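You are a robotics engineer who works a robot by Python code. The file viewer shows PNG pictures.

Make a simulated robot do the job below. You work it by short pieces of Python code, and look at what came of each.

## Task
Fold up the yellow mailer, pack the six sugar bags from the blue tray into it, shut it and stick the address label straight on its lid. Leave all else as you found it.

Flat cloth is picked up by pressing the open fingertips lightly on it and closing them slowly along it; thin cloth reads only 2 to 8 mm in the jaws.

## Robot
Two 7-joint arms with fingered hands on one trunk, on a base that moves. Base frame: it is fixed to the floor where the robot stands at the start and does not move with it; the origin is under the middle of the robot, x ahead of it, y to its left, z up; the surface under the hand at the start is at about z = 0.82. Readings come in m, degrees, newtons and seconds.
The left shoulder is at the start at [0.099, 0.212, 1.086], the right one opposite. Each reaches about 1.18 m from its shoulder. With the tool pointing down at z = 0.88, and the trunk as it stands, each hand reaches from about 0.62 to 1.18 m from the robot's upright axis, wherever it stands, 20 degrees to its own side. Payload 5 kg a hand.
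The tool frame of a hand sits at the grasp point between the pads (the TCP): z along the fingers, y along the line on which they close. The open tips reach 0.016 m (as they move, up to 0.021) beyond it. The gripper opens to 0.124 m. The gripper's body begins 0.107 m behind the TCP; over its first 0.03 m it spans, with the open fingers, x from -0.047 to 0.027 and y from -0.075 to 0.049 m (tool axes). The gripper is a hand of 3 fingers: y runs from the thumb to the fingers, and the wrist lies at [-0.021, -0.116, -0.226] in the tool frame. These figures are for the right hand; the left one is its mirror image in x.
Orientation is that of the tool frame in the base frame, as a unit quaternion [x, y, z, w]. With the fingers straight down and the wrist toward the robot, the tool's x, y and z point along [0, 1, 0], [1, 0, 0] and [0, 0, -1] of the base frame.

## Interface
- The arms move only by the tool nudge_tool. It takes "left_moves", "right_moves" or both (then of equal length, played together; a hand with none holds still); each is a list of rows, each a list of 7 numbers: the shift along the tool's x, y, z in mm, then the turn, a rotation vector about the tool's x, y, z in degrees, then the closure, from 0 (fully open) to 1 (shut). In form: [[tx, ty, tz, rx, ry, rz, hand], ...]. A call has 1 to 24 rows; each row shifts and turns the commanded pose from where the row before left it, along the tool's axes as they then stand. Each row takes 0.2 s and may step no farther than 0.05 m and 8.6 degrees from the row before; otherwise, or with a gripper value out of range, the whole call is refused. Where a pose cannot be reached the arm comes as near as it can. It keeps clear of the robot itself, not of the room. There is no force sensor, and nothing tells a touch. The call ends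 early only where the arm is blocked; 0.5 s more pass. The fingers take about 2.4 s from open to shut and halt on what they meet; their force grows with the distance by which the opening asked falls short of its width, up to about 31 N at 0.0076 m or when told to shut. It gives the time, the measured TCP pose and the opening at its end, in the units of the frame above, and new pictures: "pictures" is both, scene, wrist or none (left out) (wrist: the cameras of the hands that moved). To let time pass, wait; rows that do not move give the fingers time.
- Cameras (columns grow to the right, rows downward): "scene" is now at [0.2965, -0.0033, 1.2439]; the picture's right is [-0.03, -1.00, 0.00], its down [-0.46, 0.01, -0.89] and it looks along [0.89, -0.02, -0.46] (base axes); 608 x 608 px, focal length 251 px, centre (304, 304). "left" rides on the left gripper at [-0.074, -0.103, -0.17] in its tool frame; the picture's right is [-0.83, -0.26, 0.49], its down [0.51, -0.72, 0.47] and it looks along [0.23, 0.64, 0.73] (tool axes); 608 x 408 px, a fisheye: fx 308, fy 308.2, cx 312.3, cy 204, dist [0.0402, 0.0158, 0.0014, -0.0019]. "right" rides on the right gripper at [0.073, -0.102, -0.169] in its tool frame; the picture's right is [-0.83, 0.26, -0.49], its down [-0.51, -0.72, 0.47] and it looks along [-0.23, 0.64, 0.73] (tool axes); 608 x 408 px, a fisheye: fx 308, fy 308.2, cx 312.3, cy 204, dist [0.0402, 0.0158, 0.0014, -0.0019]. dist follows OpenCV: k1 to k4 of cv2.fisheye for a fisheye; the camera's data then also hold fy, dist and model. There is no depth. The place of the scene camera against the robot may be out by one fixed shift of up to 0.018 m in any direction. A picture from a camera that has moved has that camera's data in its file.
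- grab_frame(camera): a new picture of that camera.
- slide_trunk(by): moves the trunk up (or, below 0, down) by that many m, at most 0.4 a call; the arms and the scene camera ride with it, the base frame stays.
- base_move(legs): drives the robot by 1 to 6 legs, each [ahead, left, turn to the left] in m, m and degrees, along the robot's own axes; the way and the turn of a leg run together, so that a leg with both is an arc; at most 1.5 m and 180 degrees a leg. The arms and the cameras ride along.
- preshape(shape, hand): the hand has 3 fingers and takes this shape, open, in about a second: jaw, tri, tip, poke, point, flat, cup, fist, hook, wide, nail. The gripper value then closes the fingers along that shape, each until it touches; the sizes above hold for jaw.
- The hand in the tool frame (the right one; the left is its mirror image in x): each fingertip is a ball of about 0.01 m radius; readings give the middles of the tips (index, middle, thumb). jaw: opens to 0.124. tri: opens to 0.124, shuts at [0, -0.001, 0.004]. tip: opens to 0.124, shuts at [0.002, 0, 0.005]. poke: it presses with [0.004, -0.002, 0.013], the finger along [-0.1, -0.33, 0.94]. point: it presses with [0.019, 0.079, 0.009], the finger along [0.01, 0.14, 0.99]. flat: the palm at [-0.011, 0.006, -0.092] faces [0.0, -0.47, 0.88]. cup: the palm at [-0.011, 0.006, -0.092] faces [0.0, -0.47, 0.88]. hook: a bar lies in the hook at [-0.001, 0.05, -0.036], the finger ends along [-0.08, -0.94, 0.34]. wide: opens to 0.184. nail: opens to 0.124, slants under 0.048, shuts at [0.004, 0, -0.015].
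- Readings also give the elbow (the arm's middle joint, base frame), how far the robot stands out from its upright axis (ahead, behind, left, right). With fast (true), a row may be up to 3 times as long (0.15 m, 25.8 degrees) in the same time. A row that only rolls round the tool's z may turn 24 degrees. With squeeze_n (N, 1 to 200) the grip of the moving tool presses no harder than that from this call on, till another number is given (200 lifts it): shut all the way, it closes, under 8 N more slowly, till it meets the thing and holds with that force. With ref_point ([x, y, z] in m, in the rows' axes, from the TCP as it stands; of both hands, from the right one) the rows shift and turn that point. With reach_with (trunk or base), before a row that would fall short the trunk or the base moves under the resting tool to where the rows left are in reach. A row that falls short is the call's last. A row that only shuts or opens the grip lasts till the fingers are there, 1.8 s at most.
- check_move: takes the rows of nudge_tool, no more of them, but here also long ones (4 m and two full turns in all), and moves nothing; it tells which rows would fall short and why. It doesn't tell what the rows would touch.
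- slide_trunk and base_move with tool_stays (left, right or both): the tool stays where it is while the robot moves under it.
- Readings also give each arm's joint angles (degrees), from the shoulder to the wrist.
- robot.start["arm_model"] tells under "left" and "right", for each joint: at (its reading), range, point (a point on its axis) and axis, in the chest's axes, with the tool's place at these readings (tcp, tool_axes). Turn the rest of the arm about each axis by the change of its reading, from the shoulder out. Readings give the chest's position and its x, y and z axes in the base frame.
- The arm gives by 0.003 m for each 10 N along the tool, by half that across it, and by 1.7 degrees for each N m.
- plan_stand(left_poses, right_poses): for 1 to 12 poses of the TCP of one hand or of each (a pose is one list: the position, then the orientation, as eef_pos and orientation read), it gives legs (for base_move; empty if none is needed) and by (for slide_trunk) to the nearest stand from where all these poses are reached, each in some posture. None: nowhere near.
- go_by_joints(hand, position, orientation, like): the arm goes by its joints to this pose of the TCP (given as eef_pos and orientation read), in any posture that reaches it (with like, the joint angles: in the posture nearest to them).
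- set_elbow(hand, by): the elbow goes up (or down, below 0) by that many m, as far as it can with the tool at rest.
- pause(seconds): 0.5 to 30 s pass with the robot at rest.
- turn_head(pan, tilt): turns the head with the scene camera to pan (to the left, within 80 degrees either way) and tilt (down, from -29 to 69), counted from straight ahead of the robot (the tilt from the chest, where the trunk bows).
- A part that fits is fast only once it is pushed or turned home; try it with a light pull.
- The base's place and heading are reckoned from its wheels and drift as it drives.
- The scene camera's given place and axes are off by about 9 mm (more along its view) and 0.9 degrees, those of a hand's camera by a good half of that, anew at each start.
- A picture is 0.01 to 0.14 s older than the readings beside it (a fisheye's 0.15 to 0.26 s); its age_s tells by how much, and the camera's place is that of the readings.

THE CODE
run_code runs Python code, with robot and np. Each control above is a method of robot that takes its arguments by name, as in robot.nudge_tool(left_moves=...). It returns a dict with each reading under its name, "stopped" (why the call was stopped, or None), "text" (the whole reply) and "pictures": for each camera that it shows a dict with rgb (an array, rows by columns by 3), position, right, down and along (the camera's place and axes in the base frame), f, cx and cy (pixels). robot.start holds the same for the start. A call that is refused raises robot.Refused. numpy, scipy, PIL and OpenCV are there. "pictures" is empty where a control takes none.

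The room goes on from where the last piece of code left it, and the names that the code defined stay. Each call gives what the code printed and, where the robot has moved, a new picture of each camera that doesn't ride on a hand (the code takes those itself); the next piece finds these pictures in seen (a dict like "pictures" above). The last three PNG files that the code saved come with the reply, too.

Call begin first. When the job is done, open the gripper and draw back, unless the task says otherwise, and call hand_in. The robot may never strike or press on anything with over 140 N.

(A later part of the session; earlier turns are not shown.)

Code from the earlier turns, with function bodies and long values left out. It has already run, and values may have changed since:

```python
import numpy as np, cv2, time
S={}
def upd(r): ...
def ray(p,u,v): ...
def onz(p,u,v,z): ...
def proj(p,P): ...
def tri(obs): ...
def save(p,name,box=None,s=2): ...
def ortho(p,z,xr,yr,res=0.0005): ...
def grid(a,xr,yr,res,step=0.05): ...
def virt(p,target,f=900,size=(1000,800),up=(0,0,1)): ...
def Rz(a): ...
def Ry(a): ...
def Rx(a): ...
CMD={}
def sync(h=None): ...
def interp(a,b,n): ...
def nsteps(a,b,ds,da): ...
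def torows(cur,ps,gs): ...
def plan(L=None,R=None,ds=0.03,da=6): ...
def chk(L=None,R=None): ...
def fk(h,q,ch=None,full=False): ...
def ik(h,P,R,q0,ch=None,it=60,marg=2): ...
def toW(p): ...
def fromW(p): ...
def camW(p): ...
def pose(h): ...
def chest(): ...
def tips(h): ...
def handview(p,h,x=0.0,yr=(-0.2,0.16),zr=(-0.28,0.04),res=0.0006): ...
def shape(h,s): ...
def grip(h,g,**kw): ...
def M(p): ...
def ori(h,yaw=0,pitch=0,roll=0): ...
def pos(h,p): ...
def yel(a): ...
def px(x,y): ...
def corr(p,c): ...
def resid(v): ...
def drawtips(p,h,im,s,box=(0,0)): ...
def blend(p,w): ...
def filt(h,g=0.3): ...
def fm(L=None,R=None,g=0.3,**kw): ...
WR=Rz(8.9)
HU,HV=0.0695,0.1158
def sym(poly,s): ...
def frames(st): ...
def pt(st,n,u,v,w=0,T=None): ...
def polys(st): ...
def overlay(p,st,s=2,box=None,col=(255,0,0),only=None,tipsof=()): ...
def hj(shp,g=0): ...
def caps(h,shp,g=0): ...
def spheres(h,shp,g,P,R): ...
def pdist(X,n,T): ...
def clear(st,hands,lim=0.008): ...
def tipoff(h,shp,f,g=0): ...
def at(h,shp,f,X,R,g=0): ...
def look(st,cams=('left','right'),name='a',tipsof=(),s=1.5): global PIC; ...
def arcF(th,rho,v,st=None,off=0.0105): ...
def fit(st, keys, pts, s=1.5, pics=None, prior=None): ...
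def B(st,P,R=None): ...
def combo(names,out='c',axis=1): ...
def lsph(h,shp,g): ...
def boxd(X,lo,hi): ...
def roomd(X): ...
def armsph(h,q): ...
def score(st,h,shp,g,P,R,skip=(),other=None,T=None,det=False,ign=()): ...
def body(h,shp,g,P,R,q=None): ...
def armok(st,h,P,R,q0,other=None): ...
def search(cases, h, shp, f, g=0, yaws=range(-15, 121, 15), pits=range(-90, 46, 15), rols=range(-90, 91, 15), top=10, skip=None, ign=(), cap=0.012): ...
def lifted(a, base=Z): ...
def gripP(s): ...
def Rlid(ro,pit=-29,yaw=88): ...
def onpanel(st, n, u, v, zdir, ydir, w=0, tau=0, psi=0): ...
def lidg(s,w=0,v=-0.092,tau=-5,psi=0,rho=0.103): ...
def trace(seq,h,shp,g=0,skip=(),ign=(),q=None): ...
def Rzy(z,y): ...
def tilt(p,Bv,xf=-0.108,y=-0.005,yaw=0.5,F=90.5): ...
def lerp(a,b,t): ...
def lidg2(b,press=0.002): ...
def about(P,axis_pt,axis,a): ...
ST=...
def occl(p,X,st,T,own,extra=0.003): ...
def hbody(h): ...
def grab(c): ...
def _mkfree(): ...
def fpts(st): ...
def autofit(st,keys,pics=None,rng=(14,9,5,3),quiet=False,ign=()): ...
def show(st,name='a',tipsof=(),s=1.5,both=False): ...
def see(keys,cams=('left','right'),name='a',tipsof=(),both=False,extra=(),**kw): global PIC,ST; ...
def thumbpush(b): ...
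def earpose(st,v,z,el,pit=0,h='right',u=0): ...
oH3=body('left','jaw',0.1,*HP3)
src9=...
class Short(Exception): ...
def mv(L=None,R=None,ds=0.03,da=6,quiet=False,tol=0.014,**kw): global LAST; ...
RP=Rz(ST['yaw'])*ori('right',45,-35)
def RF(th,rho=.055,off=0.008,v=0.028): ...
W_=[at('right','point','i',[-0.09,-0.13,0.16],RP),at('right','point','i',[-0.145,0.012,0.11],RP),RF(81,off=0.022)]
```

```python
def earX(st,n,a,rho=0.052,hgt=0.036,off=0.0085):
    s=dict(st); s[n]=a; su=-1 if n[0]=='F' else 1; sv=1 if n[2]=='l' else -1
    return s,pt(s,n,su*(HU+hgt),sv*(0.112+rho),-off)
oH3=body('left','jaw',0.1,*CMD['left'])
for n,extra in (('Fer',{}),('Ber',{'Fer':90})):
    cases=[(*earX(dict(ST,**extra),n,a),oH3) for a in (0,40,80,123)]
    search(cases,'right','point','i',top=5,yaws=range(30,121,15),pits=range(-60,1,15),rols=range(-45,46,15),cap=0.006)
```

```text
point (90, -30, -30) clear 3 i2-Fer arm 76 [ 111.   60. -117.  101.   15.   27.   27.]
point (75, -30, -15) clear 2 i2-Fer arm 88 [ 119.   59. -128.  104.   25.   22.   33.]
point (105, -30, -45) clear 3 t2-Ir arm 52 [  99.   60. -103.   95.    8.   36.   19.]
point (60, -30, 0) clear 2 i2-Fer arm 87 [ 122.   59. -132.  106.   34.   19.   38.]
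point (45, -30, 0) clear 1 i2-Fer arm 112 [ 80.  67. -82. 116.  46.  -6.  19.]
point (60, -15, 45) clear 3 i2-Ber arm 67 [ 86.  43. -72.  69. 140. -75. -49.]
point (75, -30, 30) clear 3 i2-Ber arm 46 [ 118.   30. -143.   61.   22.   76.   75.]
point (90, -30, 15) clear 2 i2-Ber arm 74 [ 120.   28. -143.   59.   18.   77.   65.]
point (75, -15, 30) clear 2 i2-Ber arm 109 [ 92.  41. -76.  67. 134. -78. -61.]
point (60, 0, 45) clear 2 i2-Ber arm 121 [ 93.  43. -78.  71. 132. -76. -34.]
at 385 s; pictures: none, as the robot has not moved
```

```python
RE=Rz(ST['yaw'])*ori('right',68,-25,0)
def EP(h,n,a,R,off=0.0085,rho=0.054,hgt=0.042): return at(h,'point','i',earX(ST,n,a,rho,hgt,off)[1],R)
trace([(a,dict(ST,Fer=a),EP('right','Fer',a,RE),oH3) for a in (0,40,80,123)],'right','point',skip=('i3',))
fm(R=[at('right','point','i',B(ST,[-0.105,-0.06,0.06]),RP),EP('right','Fer',0,RE,0.03)])
mv(R=[EP('right','Fer',a,RE) for a in (0,15,30,45,60,75,90)],ds=0.008)
ST['Fer']=90; see(['Fer','F'],cams=('left','right'))
```

```text
0 -0 i2-Fer arm 131  [ 134.   64. -144.  105.    9.   30.   59.]
40 6 i2-Fer arm 123  [ 132.   60. -141.  101.   12.   31.   59.]
80 8 i2-Fer arm 116  [ 130.   56. -139.   99.   14.   29.   59.]
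123 5 i2-Fer arm 114  [ 128.   54. -136.  102.   15.   25.   58.]
right [-0.1285 -0.2547  0.0113] err [ 2.2 -0.3 -0.1] [ 0.1 -0.4  0.3] w 0.0 q [138, 65, -148, 108, 10, 29, 57]
right [-0.05   -0.2052  0.0106] err [-0.1 -1.6  1.9] [ 0.6 -0.5  0.3] w 0.1189 q [122, 59, -126, 99, -1, 29, 71]
{'Fer': 57.2, 'F': 94.9} n 90 med px 1.96 weak: []
at 392 s; pictures: scene, a.png
```

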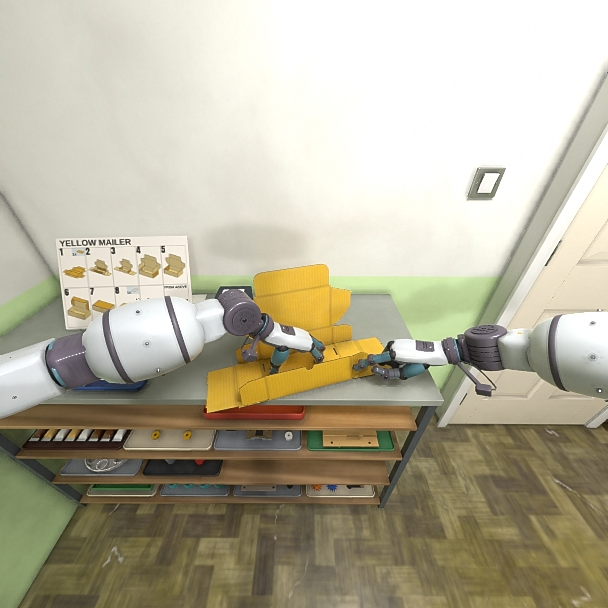

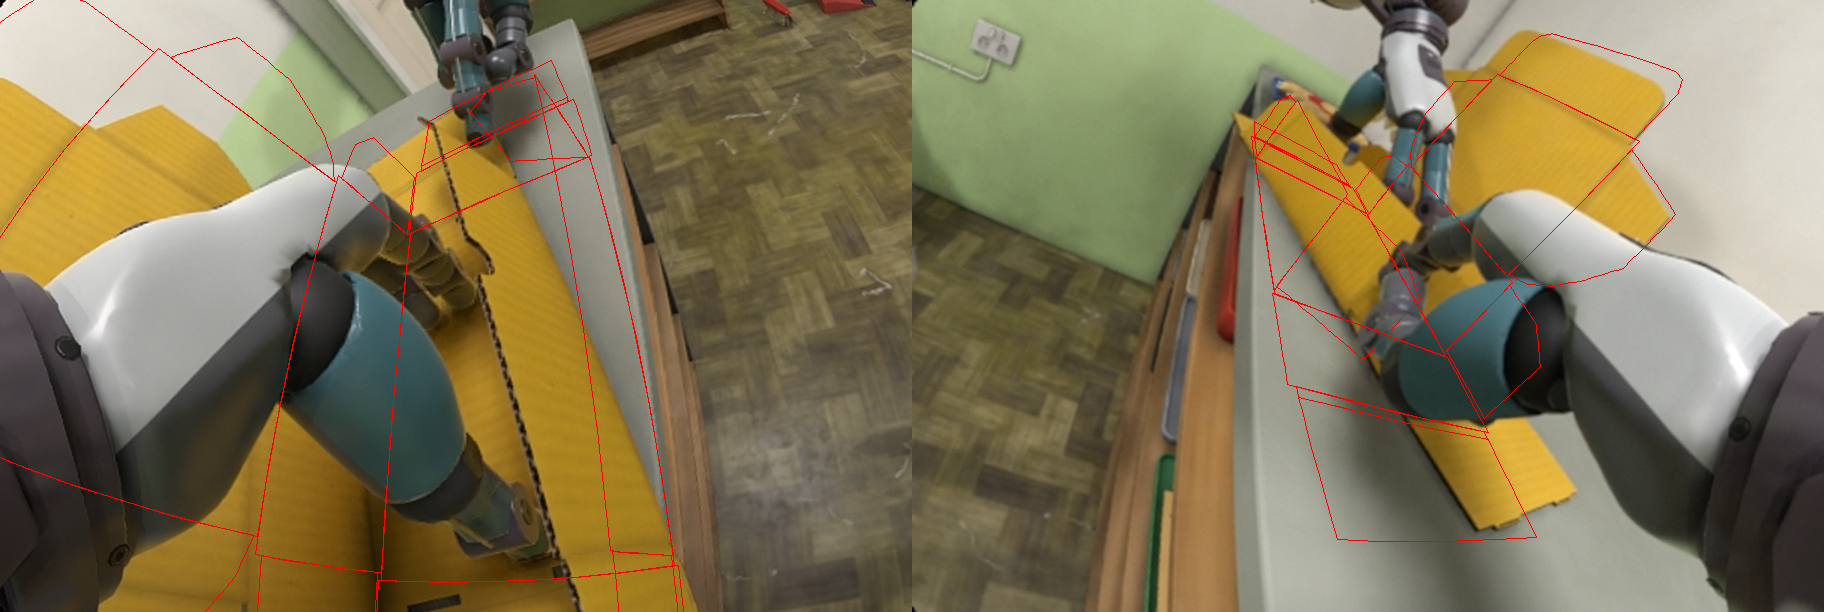

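```python
print(tips('left'))
mv(R=[EP('right','Fer',a,RE) for a in (70,50,30)]+[EP('right','Fer',10,RE,0.02)],ds=0.01)
PIC={c:grab(c) for c in ('left','right','scene')}
best=None
for yw in (14,17,20):
    c=B(ST,[-0.008,0.096,0]); s=dict(ST,yaw=yw,Fer=5,F=92); d=c-B(s,[-0.008,0.096,0]); s['x']+=d[0]; s['y']+=d[1]
    s=autofit(s,['x','y','yaw','F','B','L','Fer'])
ST=s; PIC.pop('right'); show(ST); print(tips('left'))
```

```text
[[-0.0216 -0.0405  0.0153]
 [ 0.0015 -0.0326  0.0146]
 [-0.0595  0.0866  0.0127]]
right [-0.1078 -0.2546  0.0114] err [0.8 1.1 0.2] [-0.3 -0.3 -0.3] w 0.1189 q [122, 68, -127, 105, -9, 30, 74]
{'x': -0.0163, 'y': 0.0019, 'yaw': 16.5, 'F': 92.3, 'B': 87.6, 'L': -5.3, 'Fer': -1.4} n 713 med px 0.51 weak: []
{'x': -0.0163, 'y': 0.0019, 'yaw': 16.5, 'F': 92.4, 'B': 87.6, 'L': -5.2, 'Fer': -1.3} n 713 med px 0.51 weak: []
{'x': -0.0163, 'y': 0.0019, 'yaw': 16.5, 'F': 92.4, 'B': 87.5, 'L': -5.2, 'Fer': -1.0} n 714 med px 0.51 weak: []
[[-0.0241 -0.0418  0.0115]
 [-0.0009 -0.0341  0.0106]
 [-0.0595  0.085   0.0095]]
at 395 s; pictures: scene, a.png
```

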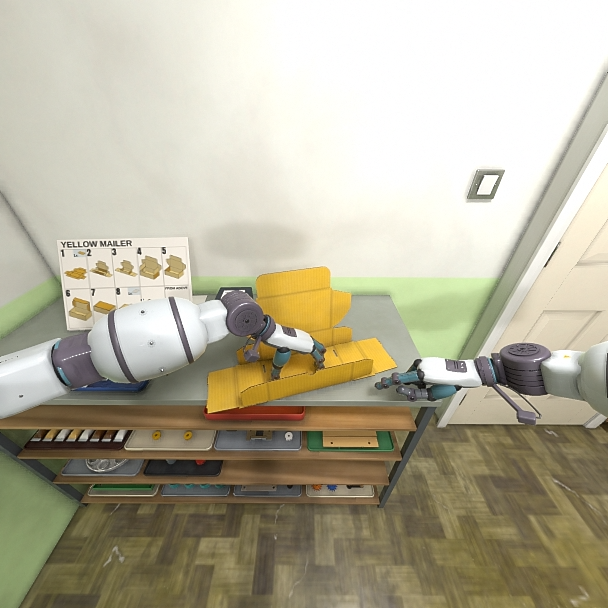

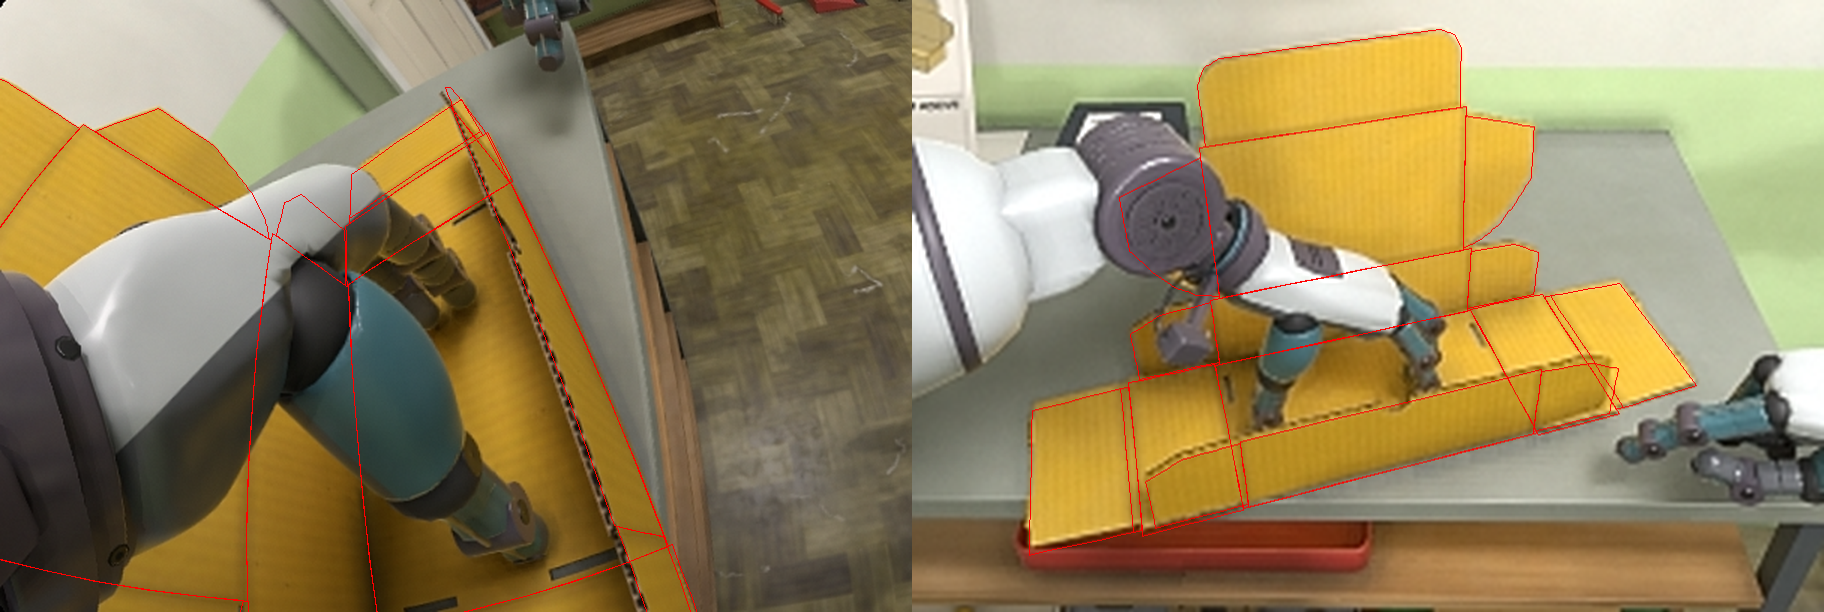

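```python
ST['Fer']=0
mv(L=[(CMD['left'][0]+[0,0,0.016],None)])
HP3=B(ST,[0.006,0.025,0.010],ori('left',76,-0.7))
fm(L=[(HP3[0]+[0,0,0.016],HP3[1])]); mv(L=[HP3],ds=0.005); print(tips('left')[:,2])
oH3=body('left','jaw',0.1,*CMD['left'])
def pullF(th,R,off=0.008): return at('right','point','i',arcF(th,0.056,-0.075,off=-off),R)
search([(dict(ST,F=th),arcF(th,0.056,-0.075,off=-of),oH3) for th,of in ((92,0.015),(70,0.008))],'right','point','i',top=4,yaws=range(30,91,15),pits=range(-30,31,10),rols=range(-30,31,15),cap=0.008)
for a in (0,40,80,123):
    search([(*earX(dict(ST,F=88),'Fer',a,0.054,0.014),oH3)],'right','point','i',top=3,yaws=range(20,111,15),pits=range(-25,11,5),rols=range(-30,31,15),cap=0.007)
```

```text
left [-0.0369  0.023   0.0271] err [-1.1 -1.8  1.1] [ 0.1  0.1 -0.1] w 0.1116 q [94, 43, -78, 104, 81, -52, -14]
left [-0.0179  0.0272  0.0256] err [-0.3 -0.3 -0.4] [-0.3  0.2  0.1] w 0.1119 q [93, 43, -78, 104, 72, -52, 1]
left [-0.0179  0.0276  0.015 ] err [-0.2  0.   5. ] [-0.4 -0.4 -0. ] w 0.1118 q [92, 43, -78, 103, 71, -51, 0]
[0.0114 0.0122 0.0101]
point (90, -20, 30) clear 8 t2-Fer arm 99 [ 117.   26. -129.   56.   -9.   91.   84.]
point (45, 30, 30) clear 8 i2-F arm 122 [ 143.   30. -145.   92.  -31.   55.  156.]
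point (60, 20, 30) clear 8 i2-F arm 108 [ 140.   29. -145.   87.  -23.   58.  132.]
point (90, -10, 30) clear 9 i2-F arm 80 [ 122.   25. -133.   62.  -13.   85.   89.]
point (35, -15, -30) clear 7 i2-Fer arm 174 [ 131.   62. -142.  125.  -16.  -35.   75.]
point (50, -15, -30) clear 6 i2-Fer arm 149 [ 127.   67. -134.  118.  -21.  -12.   69.]
point (20, -15, -30) clear 6 i2-Fer arm 194 [ 130.   56. -142.  131.   -8.  -58.   81.]
point (35, -20, 0) clear 7 i2-Fer arm 114 [ 123.   62. -129.  107.   -5.    5.   83.]
point (20, -15, 30) clear 7 i2-Fer arm 88 [ 122.   59. -131.   99.    7.   22.   99.]
point (20, -20, 0) clear 7 i2-Fer arm 132 [ 118.   65. -124.  116.   -1.  -15.   84.]
point (50, -15, 15) clear 7 i2-Fer arm 117 [ 124.   47. -132.   85.   -6.   39.   92.]
point (35, -15, 15) clear 7 i2-Fer arm 117 [ 127.   53. -134.   97.   -3.   20.   97.]
point (35, -20, 15) clear 7 t2-Or arm 96 [ 120.   55. -128.   96.    2.   21.   88.]
point (50, -15, 30) clear 8 i2-Fer arm 86 [ 120.   41. -131.   77.    0.   52.   98.]
point (80, -15, 15) clear 7 i2-Fer arm 117 [ 119.   31. -129.   63.  -10.   69.   82.]
point (50, -10, 30) clear 8 i2-Fer arm 106 [ 123.   39. -135.   78.   -2.   51.  103.]
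at 398 s; pictures: scene
```

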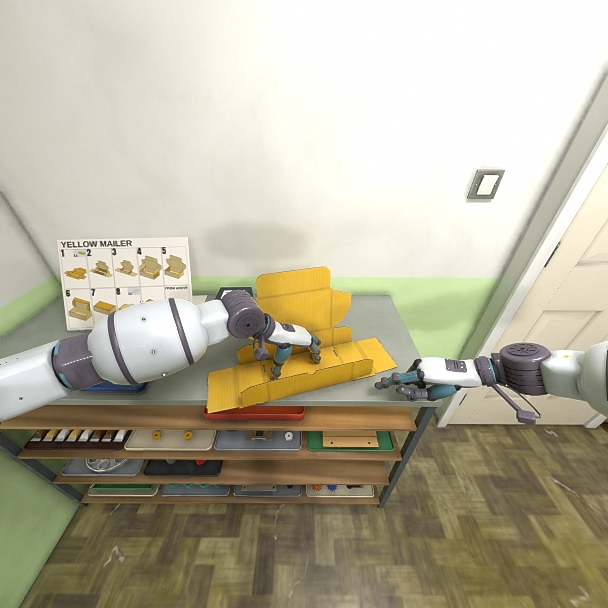

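```python
print(toW(S['right_elbow']))
fm(R=[(CMD['right'][0]+[0,-0.02,0.08],None)])
upd(robot.set_elbow(hand='right',by=-0.2)); print(toW(S['right_elbow']),S['right_joint angles'])
for pit in (0.8,2.3,3.8):
    mv(L=[(None,Rz(ST['yaw'])*ori('left',76,pit))],quiet=True); p,r=pose('left')
    print(pit,tips('left')[:,2],p[2].round(4),np.round(np.degrees((CMD['left'][1].inv()*r).as_rotvec()),1),S['left_fingertips'])
```

```text
[-0.4693 -0.6501  0.405 ]
right [-0.1083 -0.2743  0.0925] err [0.4 1.3 1.3] [-0.3 -0.1 -0.3] w 0.1189 q [127, 74, -122, 108, -22, 35, 90]
[-0.5609 -0.6404  0.2178] [50.0, 65.0, -25.9, 108.3, -62.8, 54.7, 120.5]
0.8 [0.0104 0.0103 0.0112] 0.0152 [-1.1  0.4 -0. ] [[-0.0091, 0.065, 0.005], [0.0154, 0.0651, 0.0053], [0.0004, -0.0663, 0.0037]]
2.3 [0.0106 0.0115 0.0154] 0.0167 [-1.4  0.2  0. ] [[-0.0091, 0.065, 0.005], [0.0152, 0.0646, 0.0042], [-0.001, -0.067, 0.0024]]
3.8 [0.0105 0.0117 0.0174] 0.0177 [-2.   0.8 -0.1] [[-0.0091, 0.065, 0.005], [0.0152, 0.0646, 0.0042], [-0.001, -0.067, 0.0024]]
at 404 s; pictures: scene
```

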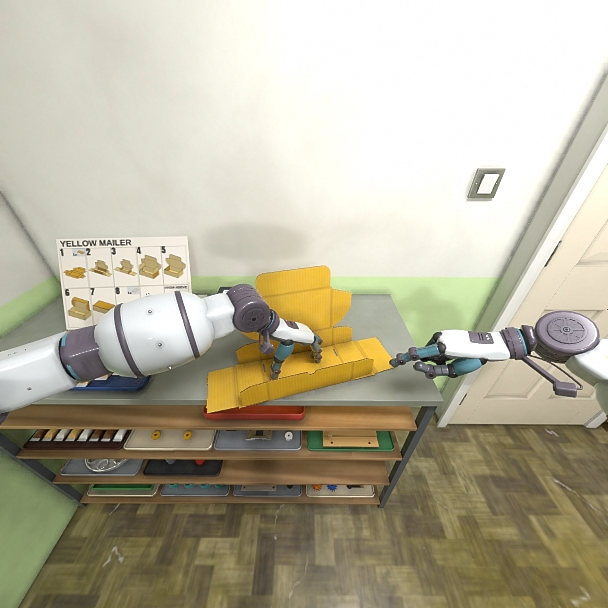

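```python
mv(L=[(None,Rz(ST['yaw'])*ori('left',76,-0.4))])
def gbj(h,P,R,like):
    r=upd(robot.go_by_joints(hand=h,position=fromW(P).tolist(),orientation=(WR*R).as_quat().tolist(),like=[float(x) for x in like])); sync(h); print(h,pose(h)[0],S[h+'_joint angles'])
fm(R=[([-0.08,-0.45,0.30],ori('right',60,-15))])
Pt,Rt=np.array([-0.06,-0.42,0.30]),ori('right',60,-5)
q,e=ik('right',Pt,Rt,[75,50,-35,100,80,-70,-10]); print(q,e)
gbj('right',Pt,Rt,q)
```

```text
left [-0.0178  0.0263  0.0146] err [-0.1 -1.3  4.6] [-0.6 -0.9  0. ] w 0.1097 q [93, 43, -78, 104, 70, -51, 1]
right [-0.0804 -0.4491  0.3007] err [-0.4  0.9  0.7] [ 0.  -0.1  0.1] w 0.1189 q [70, 75, -22, 98, -62, 74, 135]
[ 79.1684  65.6751 -25.0284  97.8704 103.262  -85.9869 -34.6361] 0.00016380188131109665
right [-0.0605 -0.4195  0.3001] [77.9, 64.8, -23.3, 97.9, 102.3, -86.8, -34.7]
at 414 s; pictures: scene
```

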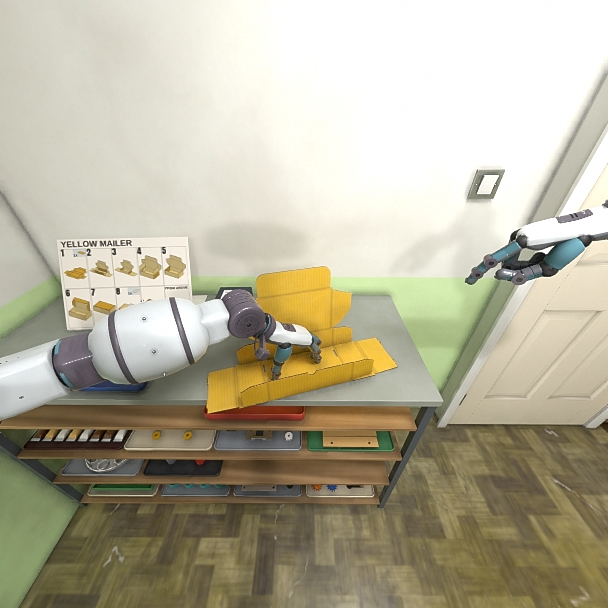

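```python
oH3=body('left','jaw',0.1,*CMD['left'])
RQ=Rz(ST['yaw'])*ori('right',65,5,0)
def pullF(th,off=0.008,dz=0): return at('right','point','i',arcF(th,0.056,-0.085,off=-off)+[0,0,dz],RQ)
trace([('up',ST,pullF(92,0.016,0.05),oH3),('in',ST,pullF(92,0.016),oH3)]+[(th,dict(ST,F=th),pullF(th),oH3) for th in (90,70)],'right','point',skip=('i3',))
fm(R=[(pullF(92,0.016,0.09)[0]+[0,-0.08,0],RQ),pullF(92,0.016,0.05),pullF(92,0.016)])
mv(R=[pullF(90),pullF(80),pullF(70)],ds=0.006); upd(robot.pause(seconds=0.5))
ST['F']=71; see(['x','y','yaw','F'],cams=('left',))
mv(R=[pullF(80),pullF(90,0.016),pullF(90,0.016,0.04)],ds=0.01)
ST['F']=87; see(['x','y','yaw','F','B','L'],cams=('left',),name='b',extra=('scene',)); combo('ab')
```

```text
up 41 i2-F arm 210  [ 79.  42. -43. 101.  85. -86. -37.]
in 4 i2-F arm 180  [ 76.  42. -44.  99.  83. -83. -40.]
90 -3 i2-F arm 183  [ 75.  43. -44. 101.  83. -83. -39.]
70 2 i2-F arm 189  [ 73.  45. -43. 104.  83. -82. -39.]
right [-0.0332 -0.1734  0.0656] err [ 1.  -0.5  2.5] [-0.2  0.3 -0.1] w 0.1189 q [76, 42, -43, 99, 82, -84, -40]
right [-0.0625 -0.1824  0.0616] err [ 0.  -1.1 -1.5] [-0.3  0.  -0.3] w 0.0 q [73, 45, -43, 104, 83, -83, -38]
{'x': -0.0158, 'y': 0.0014, 'yaw': 16.3, 'F': 70.3} n 145 med px 0.49 weak: []
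right [-0.0347 -0.1756  0.1012] err [ 1.1 -1.7 -2.5] [-0.3  0.2 -0.1] w 0.1192 q [78, 42, -42, 100, 84, -86, -38]
{'x': -0.0153, 'y': 0.0017, 'yaw': 16.2, 'F': 81.4, 'B': 86.4, 'L': -3.2} n 536 med px 0.47 weak: []
at 421 s; pictures: scene, c.png
```

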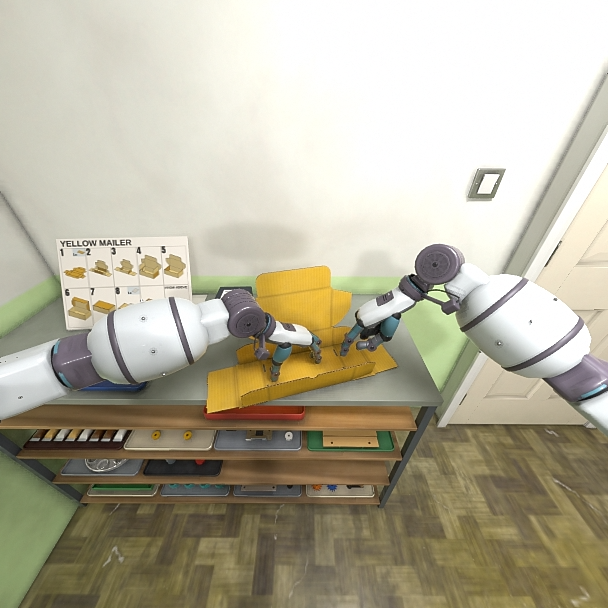

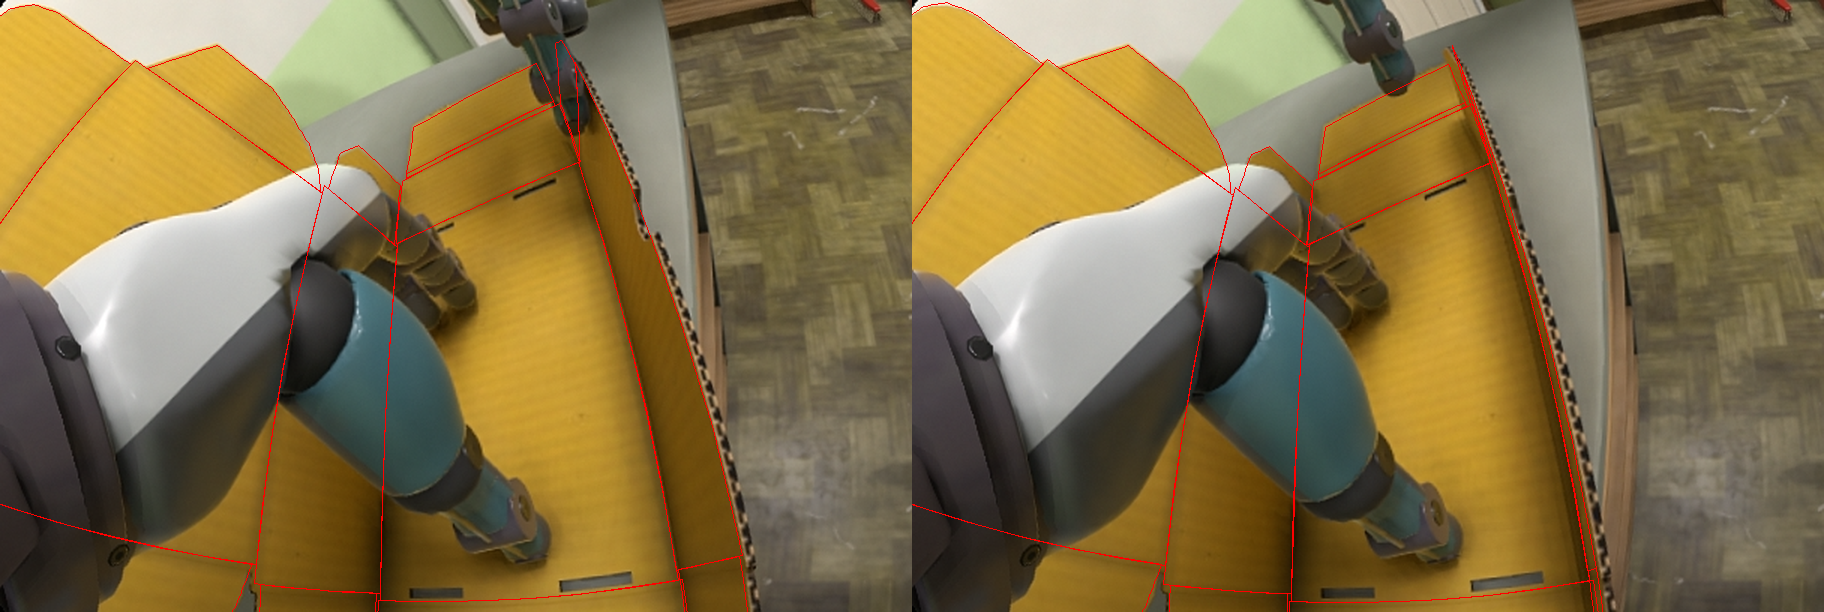

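```python
RP=Rz(ST['yaw'])*ori('right',28,-28)
def RF(th,rho=.055,off=0.008,v=0.022): return at('right','point','i',arcF(th,rho,v,off=off),RP)
W_=[at('right','point','i',B(ST,[-0.10,-0.07,0.12]),RP),at('right','point','i',B(ST,[-0.11,0.02,0.10]),RP),RF(81,off=0.022)]
trace([('a',ST,w,oH3) for w in W_]+[(th,dict(ST,F=th),RF(th),oH3) for th in (82,100,117)],'right','point',skip=('i3',))
fm(R=W_)
mv(R=[RF(82),RF(92),RF(102),RF(110),RF(116)],ds=0.008,da=3); upd(robot.pause(seconds=0.7))
ST['F']=116; see(['x','y','yaw','F'],cams=('left',))
mv(R=[RF(108),RF(98),RF(85,off=0.02)],ds=0.008,da=3)
ST['F']=87; see(['x','y','yaw','F','B','L'],cams=('left',),name='b',extra=('scene',)); combo('ab')
```

```text
a 56 i2-F arm 223  [ 38.  55. -22. 130.  57. -40.   1.]
a 45 i2-F arm 228  [ 37.  45. -27. 135.  41. -47.   8.]
a 18 i2-F arm 187  [ 35.  43. -29. 130.  39. -42.   5.]
82 4 i2-F arm 178  [ 37.  42. -30. 129.  39. -43.   4.]
100 7 i2-F arm 169  [ 39.  41. -31. 127.  40. -44.   4.]
117 10 i2-F arm 157  [ 41.  40. -32. 125.  41. -43.   3.]
right [-0.1521 -0.0667  0.0147] err [ 0.7 -0.6 -1. ] [ 0.3  0.1 -0.2] w 0.1192 q [34, 43, -28, 130, 39, -43, 4]
right [-0.1085 -0.0548  0.0179] err [-1.1 -2.   0.1] [0.2 0.  0.2] w 0.0001 q [40, 40, -31, 125, 41, -44, 2]
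{'x': -0.0153, 'y': 0.0014, 'yaw': 16.2, 'F': 118.4} n 169 med px 0.49 weak: []
right [-0.1463 -0.0656  0.0182] err [ 1.1 -0.8  0.3] [ 0.2 -0.  -0.1] w 0.119 q [35, 42, -28, 130, 40, -43, 4]
{'x': -0.0153, 'y': 0.0017, 'yaw': 16.2, 'F': 90.9, 'B': 85.9, 'L': -2.7} n 570 med px 0.49 weak: []
at 429 s; pictures: scene, c.png
```

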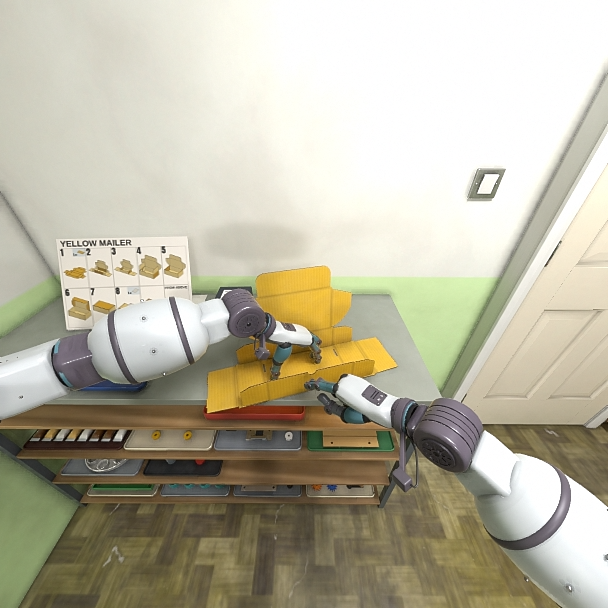

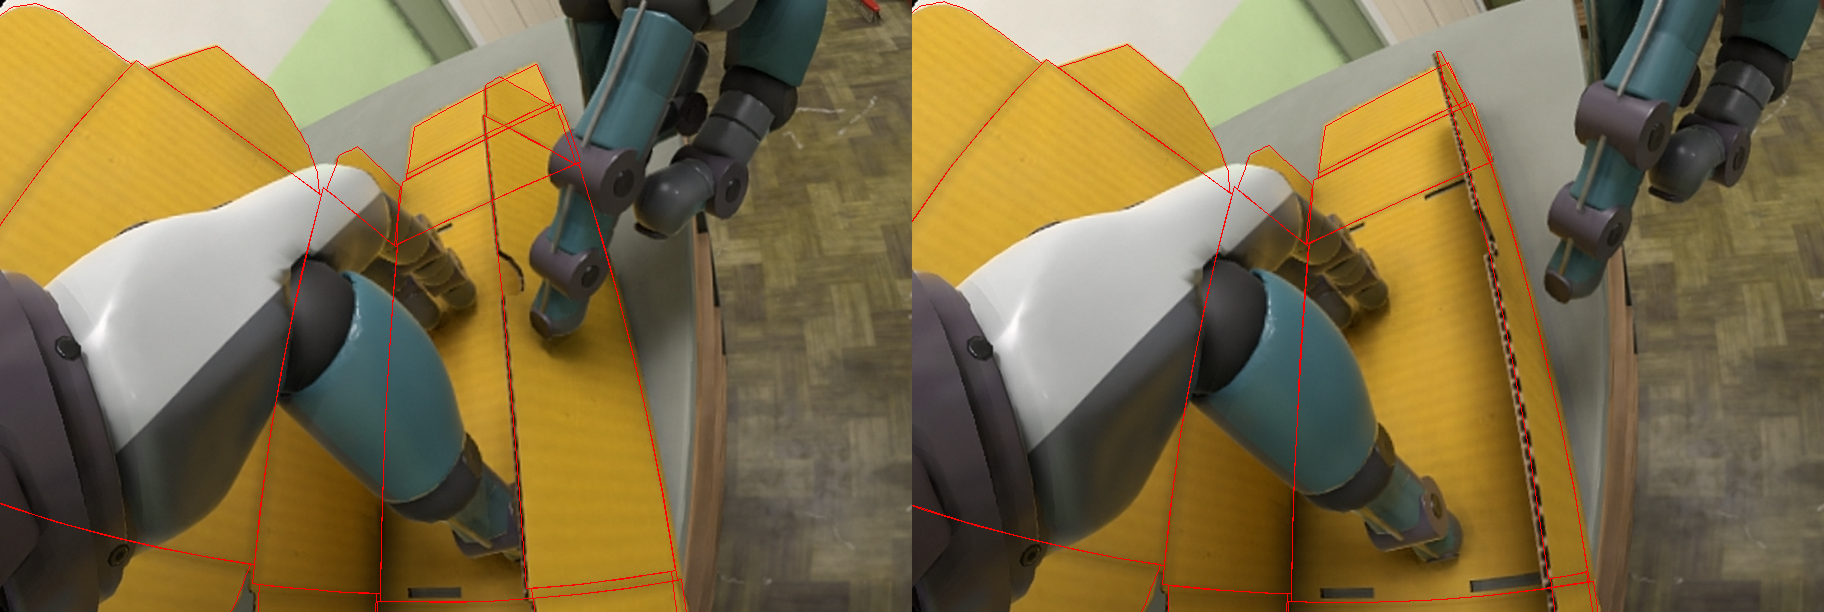

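```python
fm(R=[at('right','point','i',B(ST,[-0.105,-0.03,0.11]),RP),pullF(92,0.018,0.05),pullF(92,0.018)],quiet=True)
mv(R=[pullF(88),pullF(77)],ds=0.005,quiet=True); mv(R=[pullF(90,0.016),pullF(90,0.016,0.045)],ds=0.01,quiet=True)
ST['F']=88; see(['x','y','yaw','F'],cams=('left',))
def eR(h,a): return Rz(ST['yaw'])*ori(h,*[np.interp(a,[0,40,80,125],c) for c in ((30,32,42,58),(-15,-17,-15,-12),(-15,0,15,22))])
def EP(h,n,a,off=0.0085,rho=0.054,hgt=0.015,R=None): return at(h,'point','i',earX(ST,n,a,rho,hgt,off)[1],R or eR(h,a))
trace([(a,dict(ST,Fer=a),EP('right','Fer',a),oH3) for a in (0,20,40,60,80,100,123)],'right','point',skip=('i3',))
e0=EP('right','Fer',0,0.028)
fm(R=[(e0[0]+[0,0,0.09],e0[1]),e0])
mv(R=[EP('right','Fer',a) for a in (0,15,30,45)],ds=0.006,da=3); print(tips('left')[:,2])
ST['Fer']=40; see(['x','y','yaw','F','Fer'],cams=('left','right'))
```

```text
{'x': -0.0168, 'y': 0.0013, 'yaw': 16.4, 'F': 83.1} n 191 med px 0.52 weak: []
0 4 i2-Fer arm 169  [ 41.  59. -29. 122.  46. -42.  -3.]
20 4 i2-Fer arm 149  [ 48.  59. -33. 116.  62. -40. -12.]
40 5 i2-Fer arm 132  [ 53.  58. -36. 110.  77. -41. -21.]
60 6 i2-Fer arm 127  [ 59.  53. -38. 101.  92. -50. -32.]
80 7 i2-Fer arm 107  [ 64.  48. -40.  92. 100. -60. -39.]
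100 7 i2-Fer arm 94  [ 69.  44. -42.  86. 104. -69. -44.]
123 8 i2-Fer arm 91  [ 73.  39. -45.  79. 106. -78. -48.]
right [-0.1041 -0.2562 -0.0034] err [-0.2 -2.8 -0.7] [0.1 0.2 0.3] w 0.1192 q [38, 62, -29, 124, 46, -40, -2]
right [-0.0436 -0.2278 -0.002 ] err [0.  0.2 1. ] [ 0. -0. -0.] w 0.0001 q [53, 56, -35, 108, 81, -44, -25]
[0.0117 0.0109 0.0104]
{'x': -0.016, 'y': 0.0011, 'yaw': 16.3, 'F': 83.1, 'Fer': 50.3} n 329 med px 0.51 weak: []
at 443 s; pictures: scene, a.png
```

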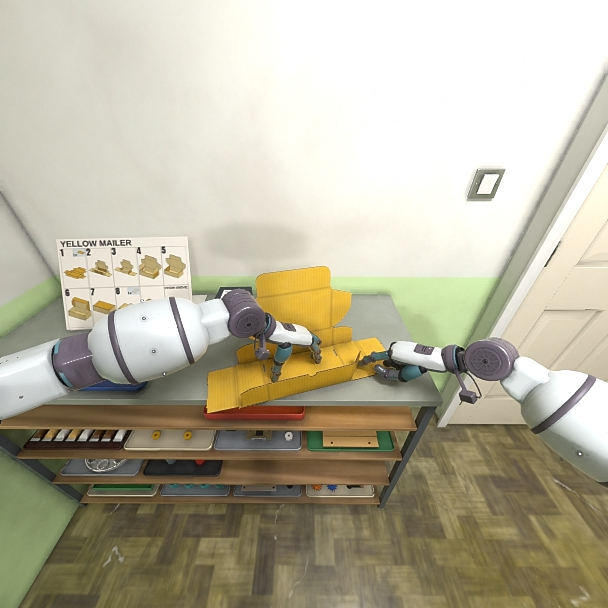

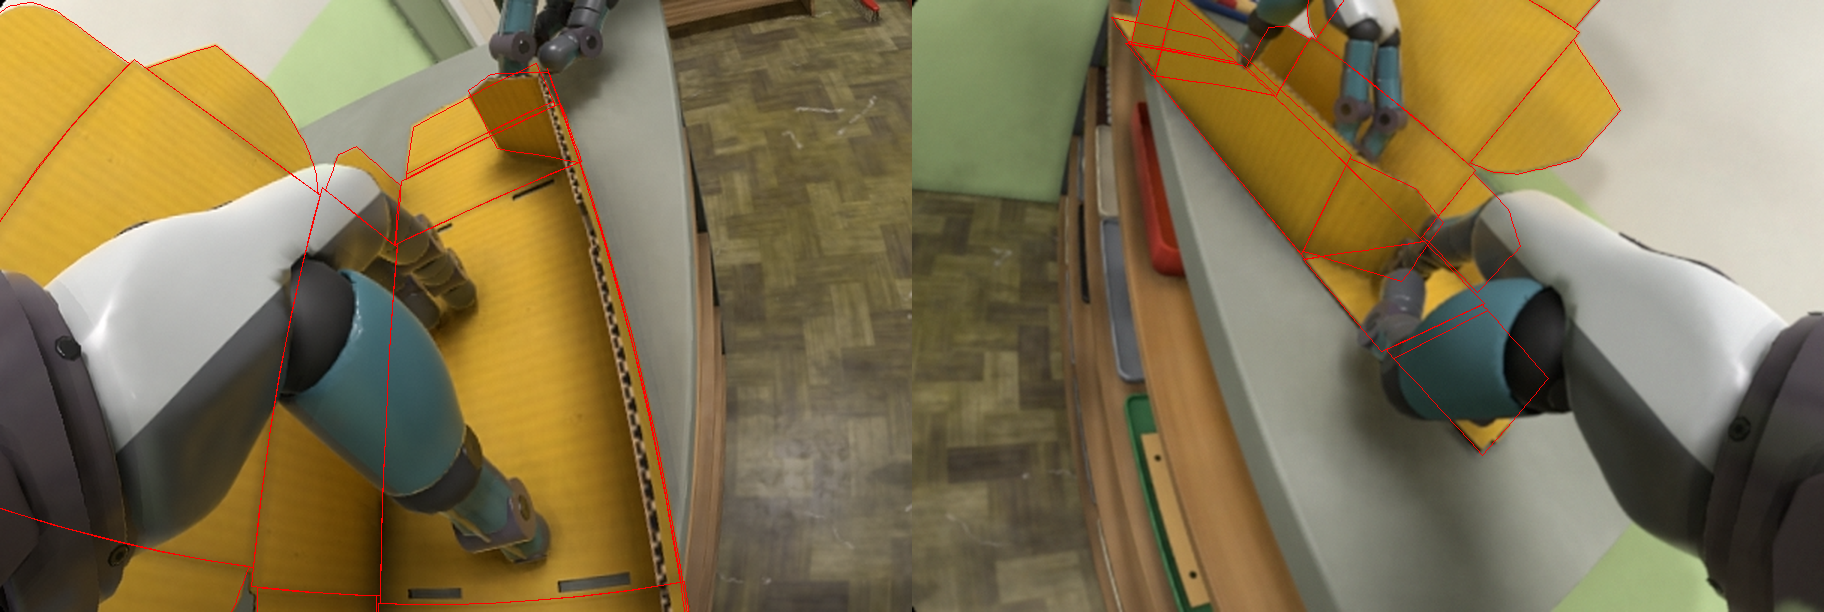

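```python
mv(R=[EP('right','Fer',a) for a in (30,15)]+[EP('right','Fer',5,0.022)],ds=0.008,da=4,quiet=True)
ST['Fer']=22; see(['F','Fer'],cams=('left',))
a0=ST['Fer']
def EI(a,off=0.0085,dz=0): P,R=EP('right','Fer',a,-off,0.052,0.03,RQ); return (P+[0,0,dz],R)
trace([('in',ST,EI(a0,0.02),oH3),('-',dict(ST,Fer=-8),EI(-8),oH3)],'right','point',skip=('i3',))
fm(R=[(CMD['right'][0]+[0,0,0.085],None),EI(a0,0.02,0.07),EI(a0,0.02)],quiet=True)
mv(R=[EI(a0),EI(5),EI(-9)],ds=0.006,quiet=True); mv(R=[EI(5,0.018),EI(5,0.018,0.07)],ds=0.015,quiet=True)
ST['Fer']=2; see(['x','y','yaw','F','Fer'],cams=('left','right'))
```

```text
{'F': 82.9, 'Fer': 25.8} n 180 med px 0.50 weak: []
in 8 t3-Fer arm 179  [ 80.  46. -50.  91.  89. -79. -49.]
- -0 i2-Fer arm 183  [ 77.  51. -49.  96.  90. -78. -49.]
{'x': -0.0154, 'y': 0.0013, 'yaw': 16.2, 'F': 84.8, 'Fer': -2.9} n 430 med px 0.53 weak: []
at 452 s; pictures: scene, a.png
```

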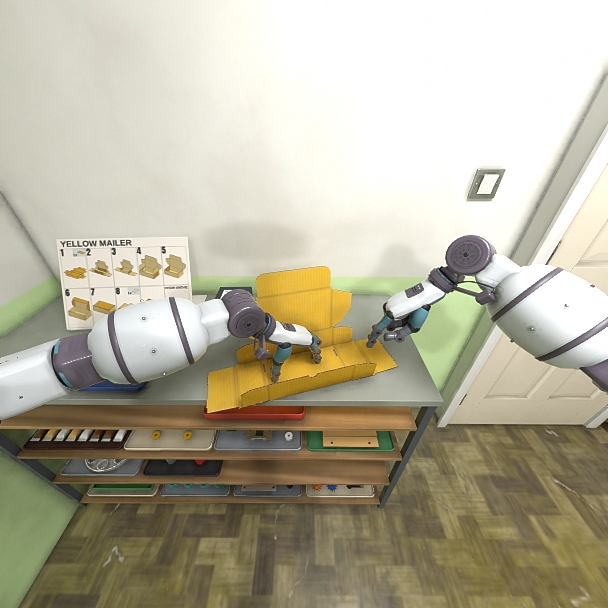

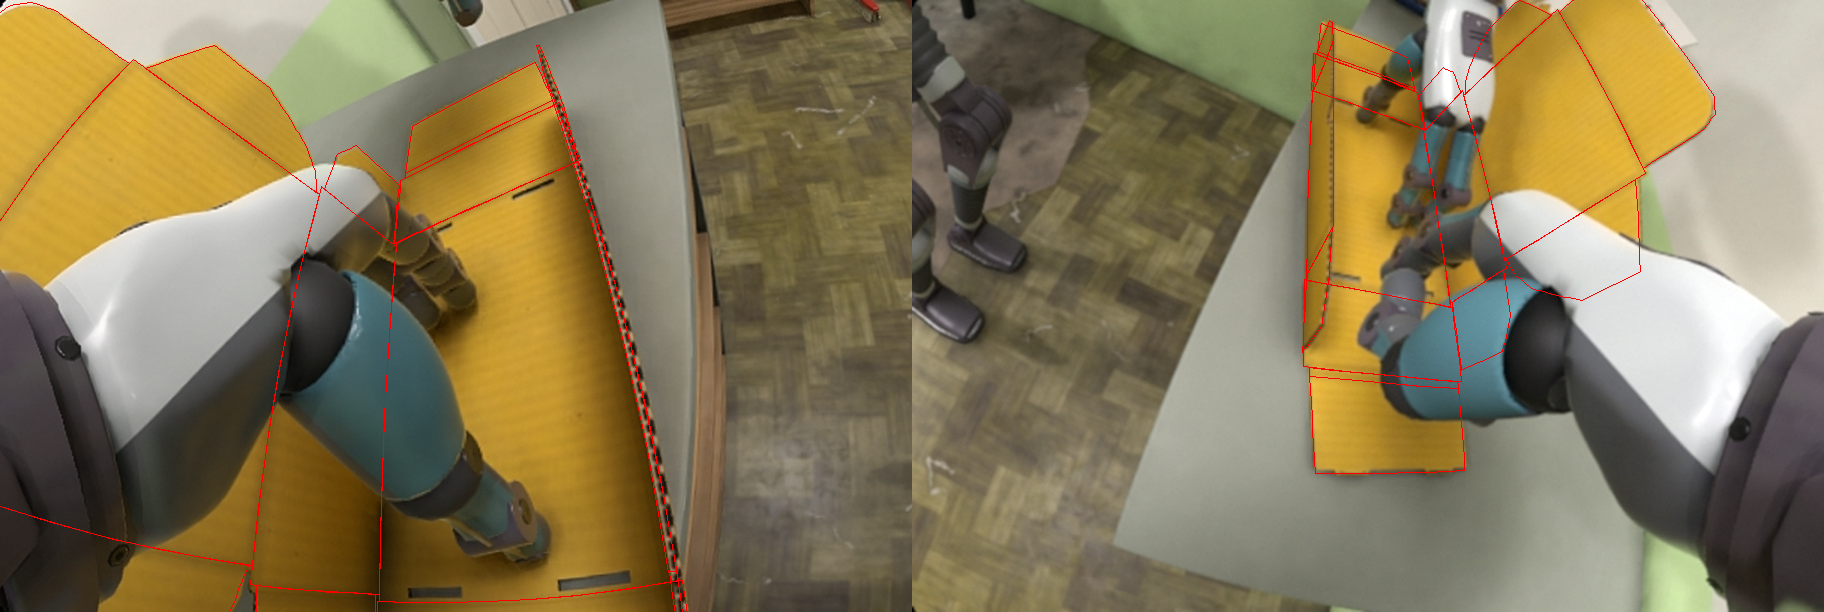

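```python
ST['Fer']=0
fm(R=[at('right','point','i',B(ST,[-0.10,-0.09,0.12]),RP),at('right','point','i',B(ST,[-0.11,0.02,0.10]),RP),RF(83,off=0.022)],quiet=True)
mv(R=[RF(84),RF(92),RF(102),RF(108),RF(113)],ds=0.008,da=3,quiet=True); upd(robot.pause(seconds=0.7))
mv(R=[RF(106),RF(98),RF(85,off=0.02)],ds=0.008,da=3,quiet=True)
ST['F']=88; see(['x','y','yaw','F','B','L'],cams=('left',),extra=('scene',))
```

```text
{'x': -0.0156, 'y': 0.0015, 'yaw': 16.1, 'F': 91.1, 'B': 85.6, 'L': -2.2} n 579 med px 0.50 weak: []
at 460 s; pictures: scene, a.png
```

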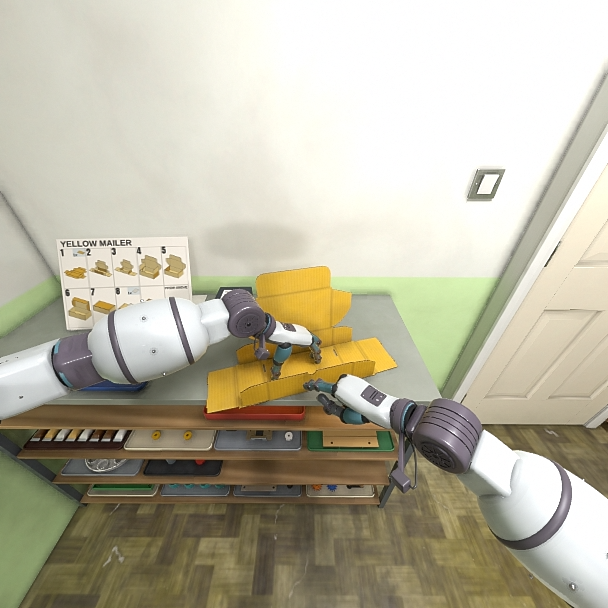

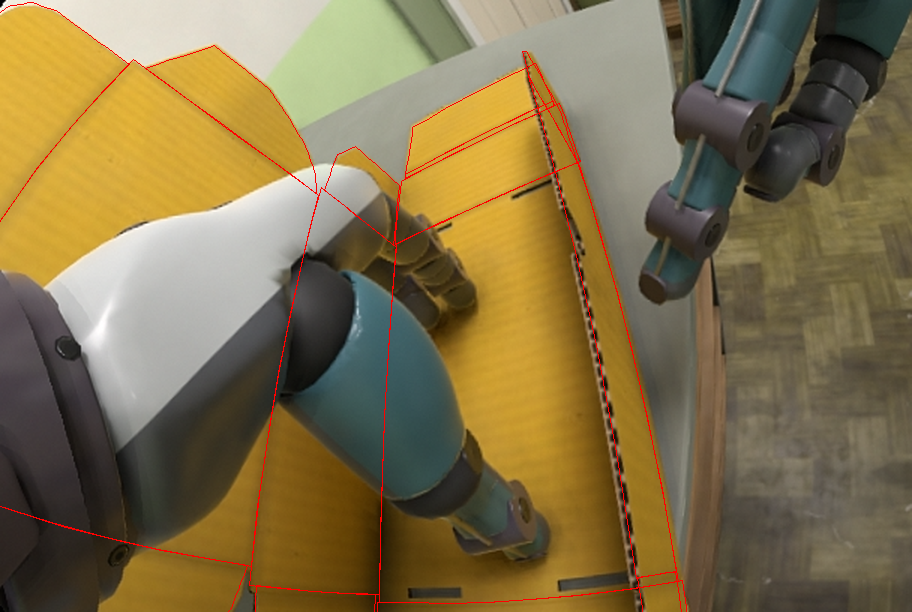

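```python
ST['F']=91
e0=EP('right','Fer',0,0.028)
fm(R=[at('right','point','i',B(ST,[-0.105,-0.10,0.07]),RP),(e0[0]+[0,0,0.04],e0[1]),e0],quiet=True)
mv(R=[EP('right','Fer',a) for a in (0,15,30,45,60)],ds=0.006,da=3); print(tips('left')[:,2])
ST['Fer']=60; see(['x','y','yaw','F','Fer'],cams=('left','right'))
```

```text
right [-0.0308 -0.2153 -0.0075] err [-1.1  1.2  0.9] [ 0.3 -0.1  0. ] w 0.119 q [58, 53, -38, 101, 91, -50, -33]
[0.0118 0.0121 0.0109]
{'x': -0.0173, 'y': 0.0015, 'yaw': 16.5, 'F': 93.1, 'Fer': 64.9} n 359 med px 0.50 weak: []
at 466 s; pictures: scene, a.png
```

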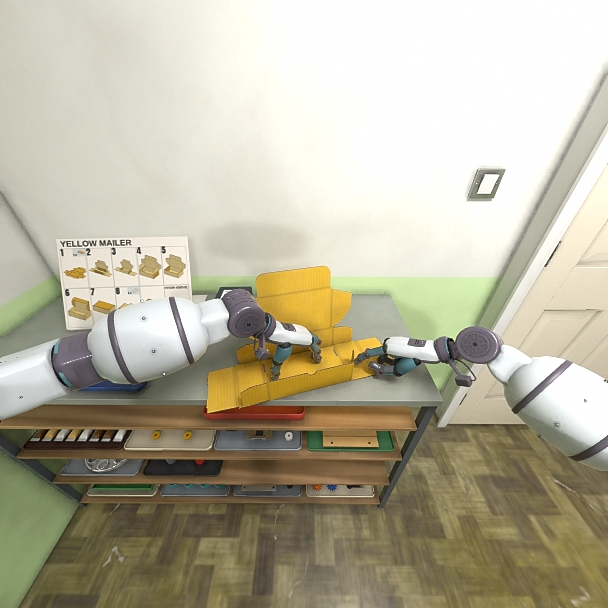

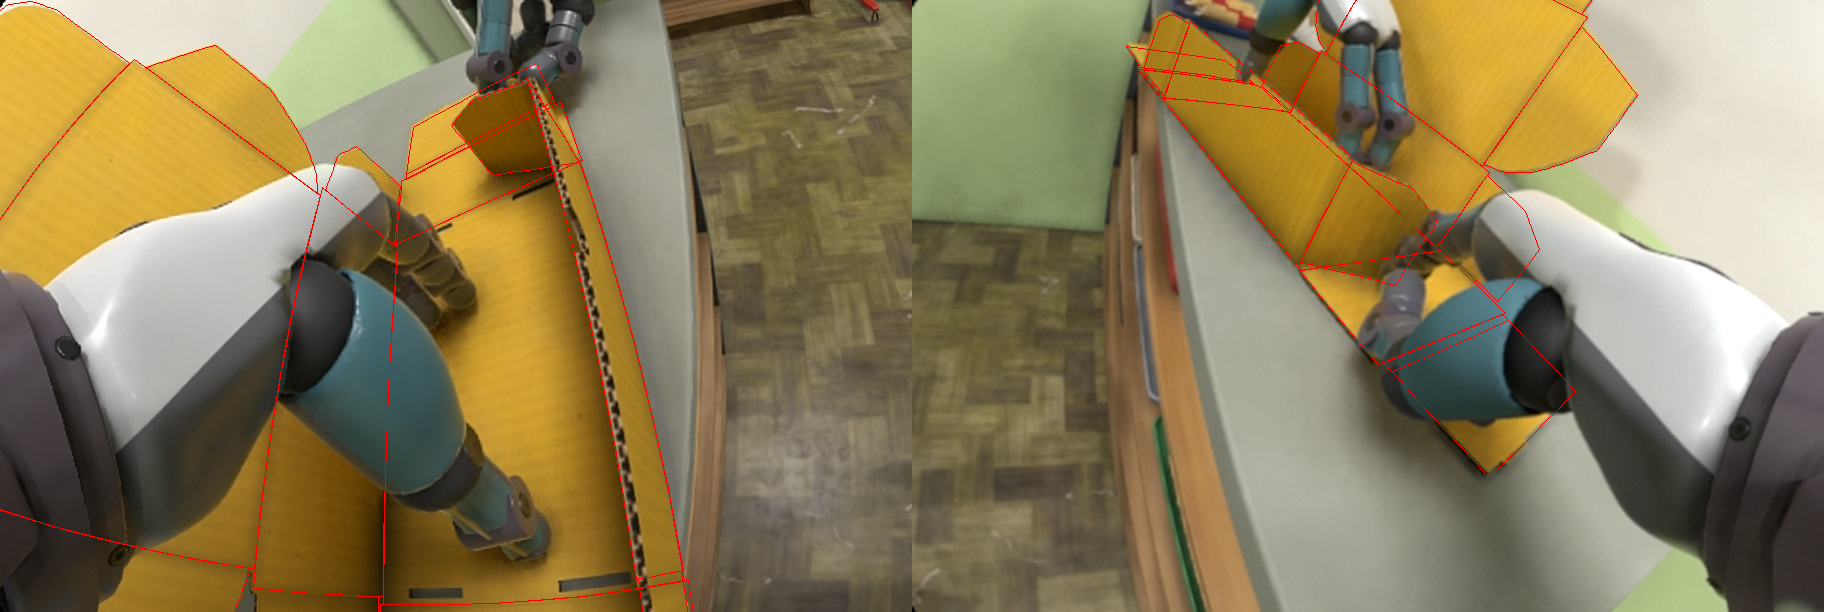

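```python
mv(R=[EP('right','Fer',a) for a in (75,90,102,112)],ds=0.006,da=3); print(tips('left')[:,2])
ST['Fer']=116; see(['x','y','yaw','F','Fer'],cams=('left',))
mv(R=[EP('right','Fer',a) for a in (100,88)]+[EP('right','Fer',72,0.018)],ds=0.008,da=4)
ST['Fer']=88; see(['x','y','yaw','F','Fer'],cams=('left',),name='b',extra=('right',)); combo('ab')
```

```text
right [-0.0114 -0.1746 -0.0084] err [ 1.1 -0.9  2. ] [0.1 0.1 0.1] w 0.0 q [70, 40, -42, 81, 104, -75, -47]
[0.0115 0.0117 0.0103]
{'x': -0.0161, 'y': 0.0008, 'yaw': 16.4, 'F': 90.5, 'Fer': 119.0} n 168 med px 0.47 weak: []
right [-0.0235 -0.216  -0.0082] err [-1.   0.9  0.5] [ 0.1  0.2 -0.2] w 0.119 q [61, 50, -38, 95, 98, -56, -38]
{'x': -0.0162, 'y': 0.0011, 'yaw': 16.2, 'F': 89.5, 'Fer': 76.6} n 391 med px 0.50 weak: []
at 471 s; pictures: scene, c.png
```

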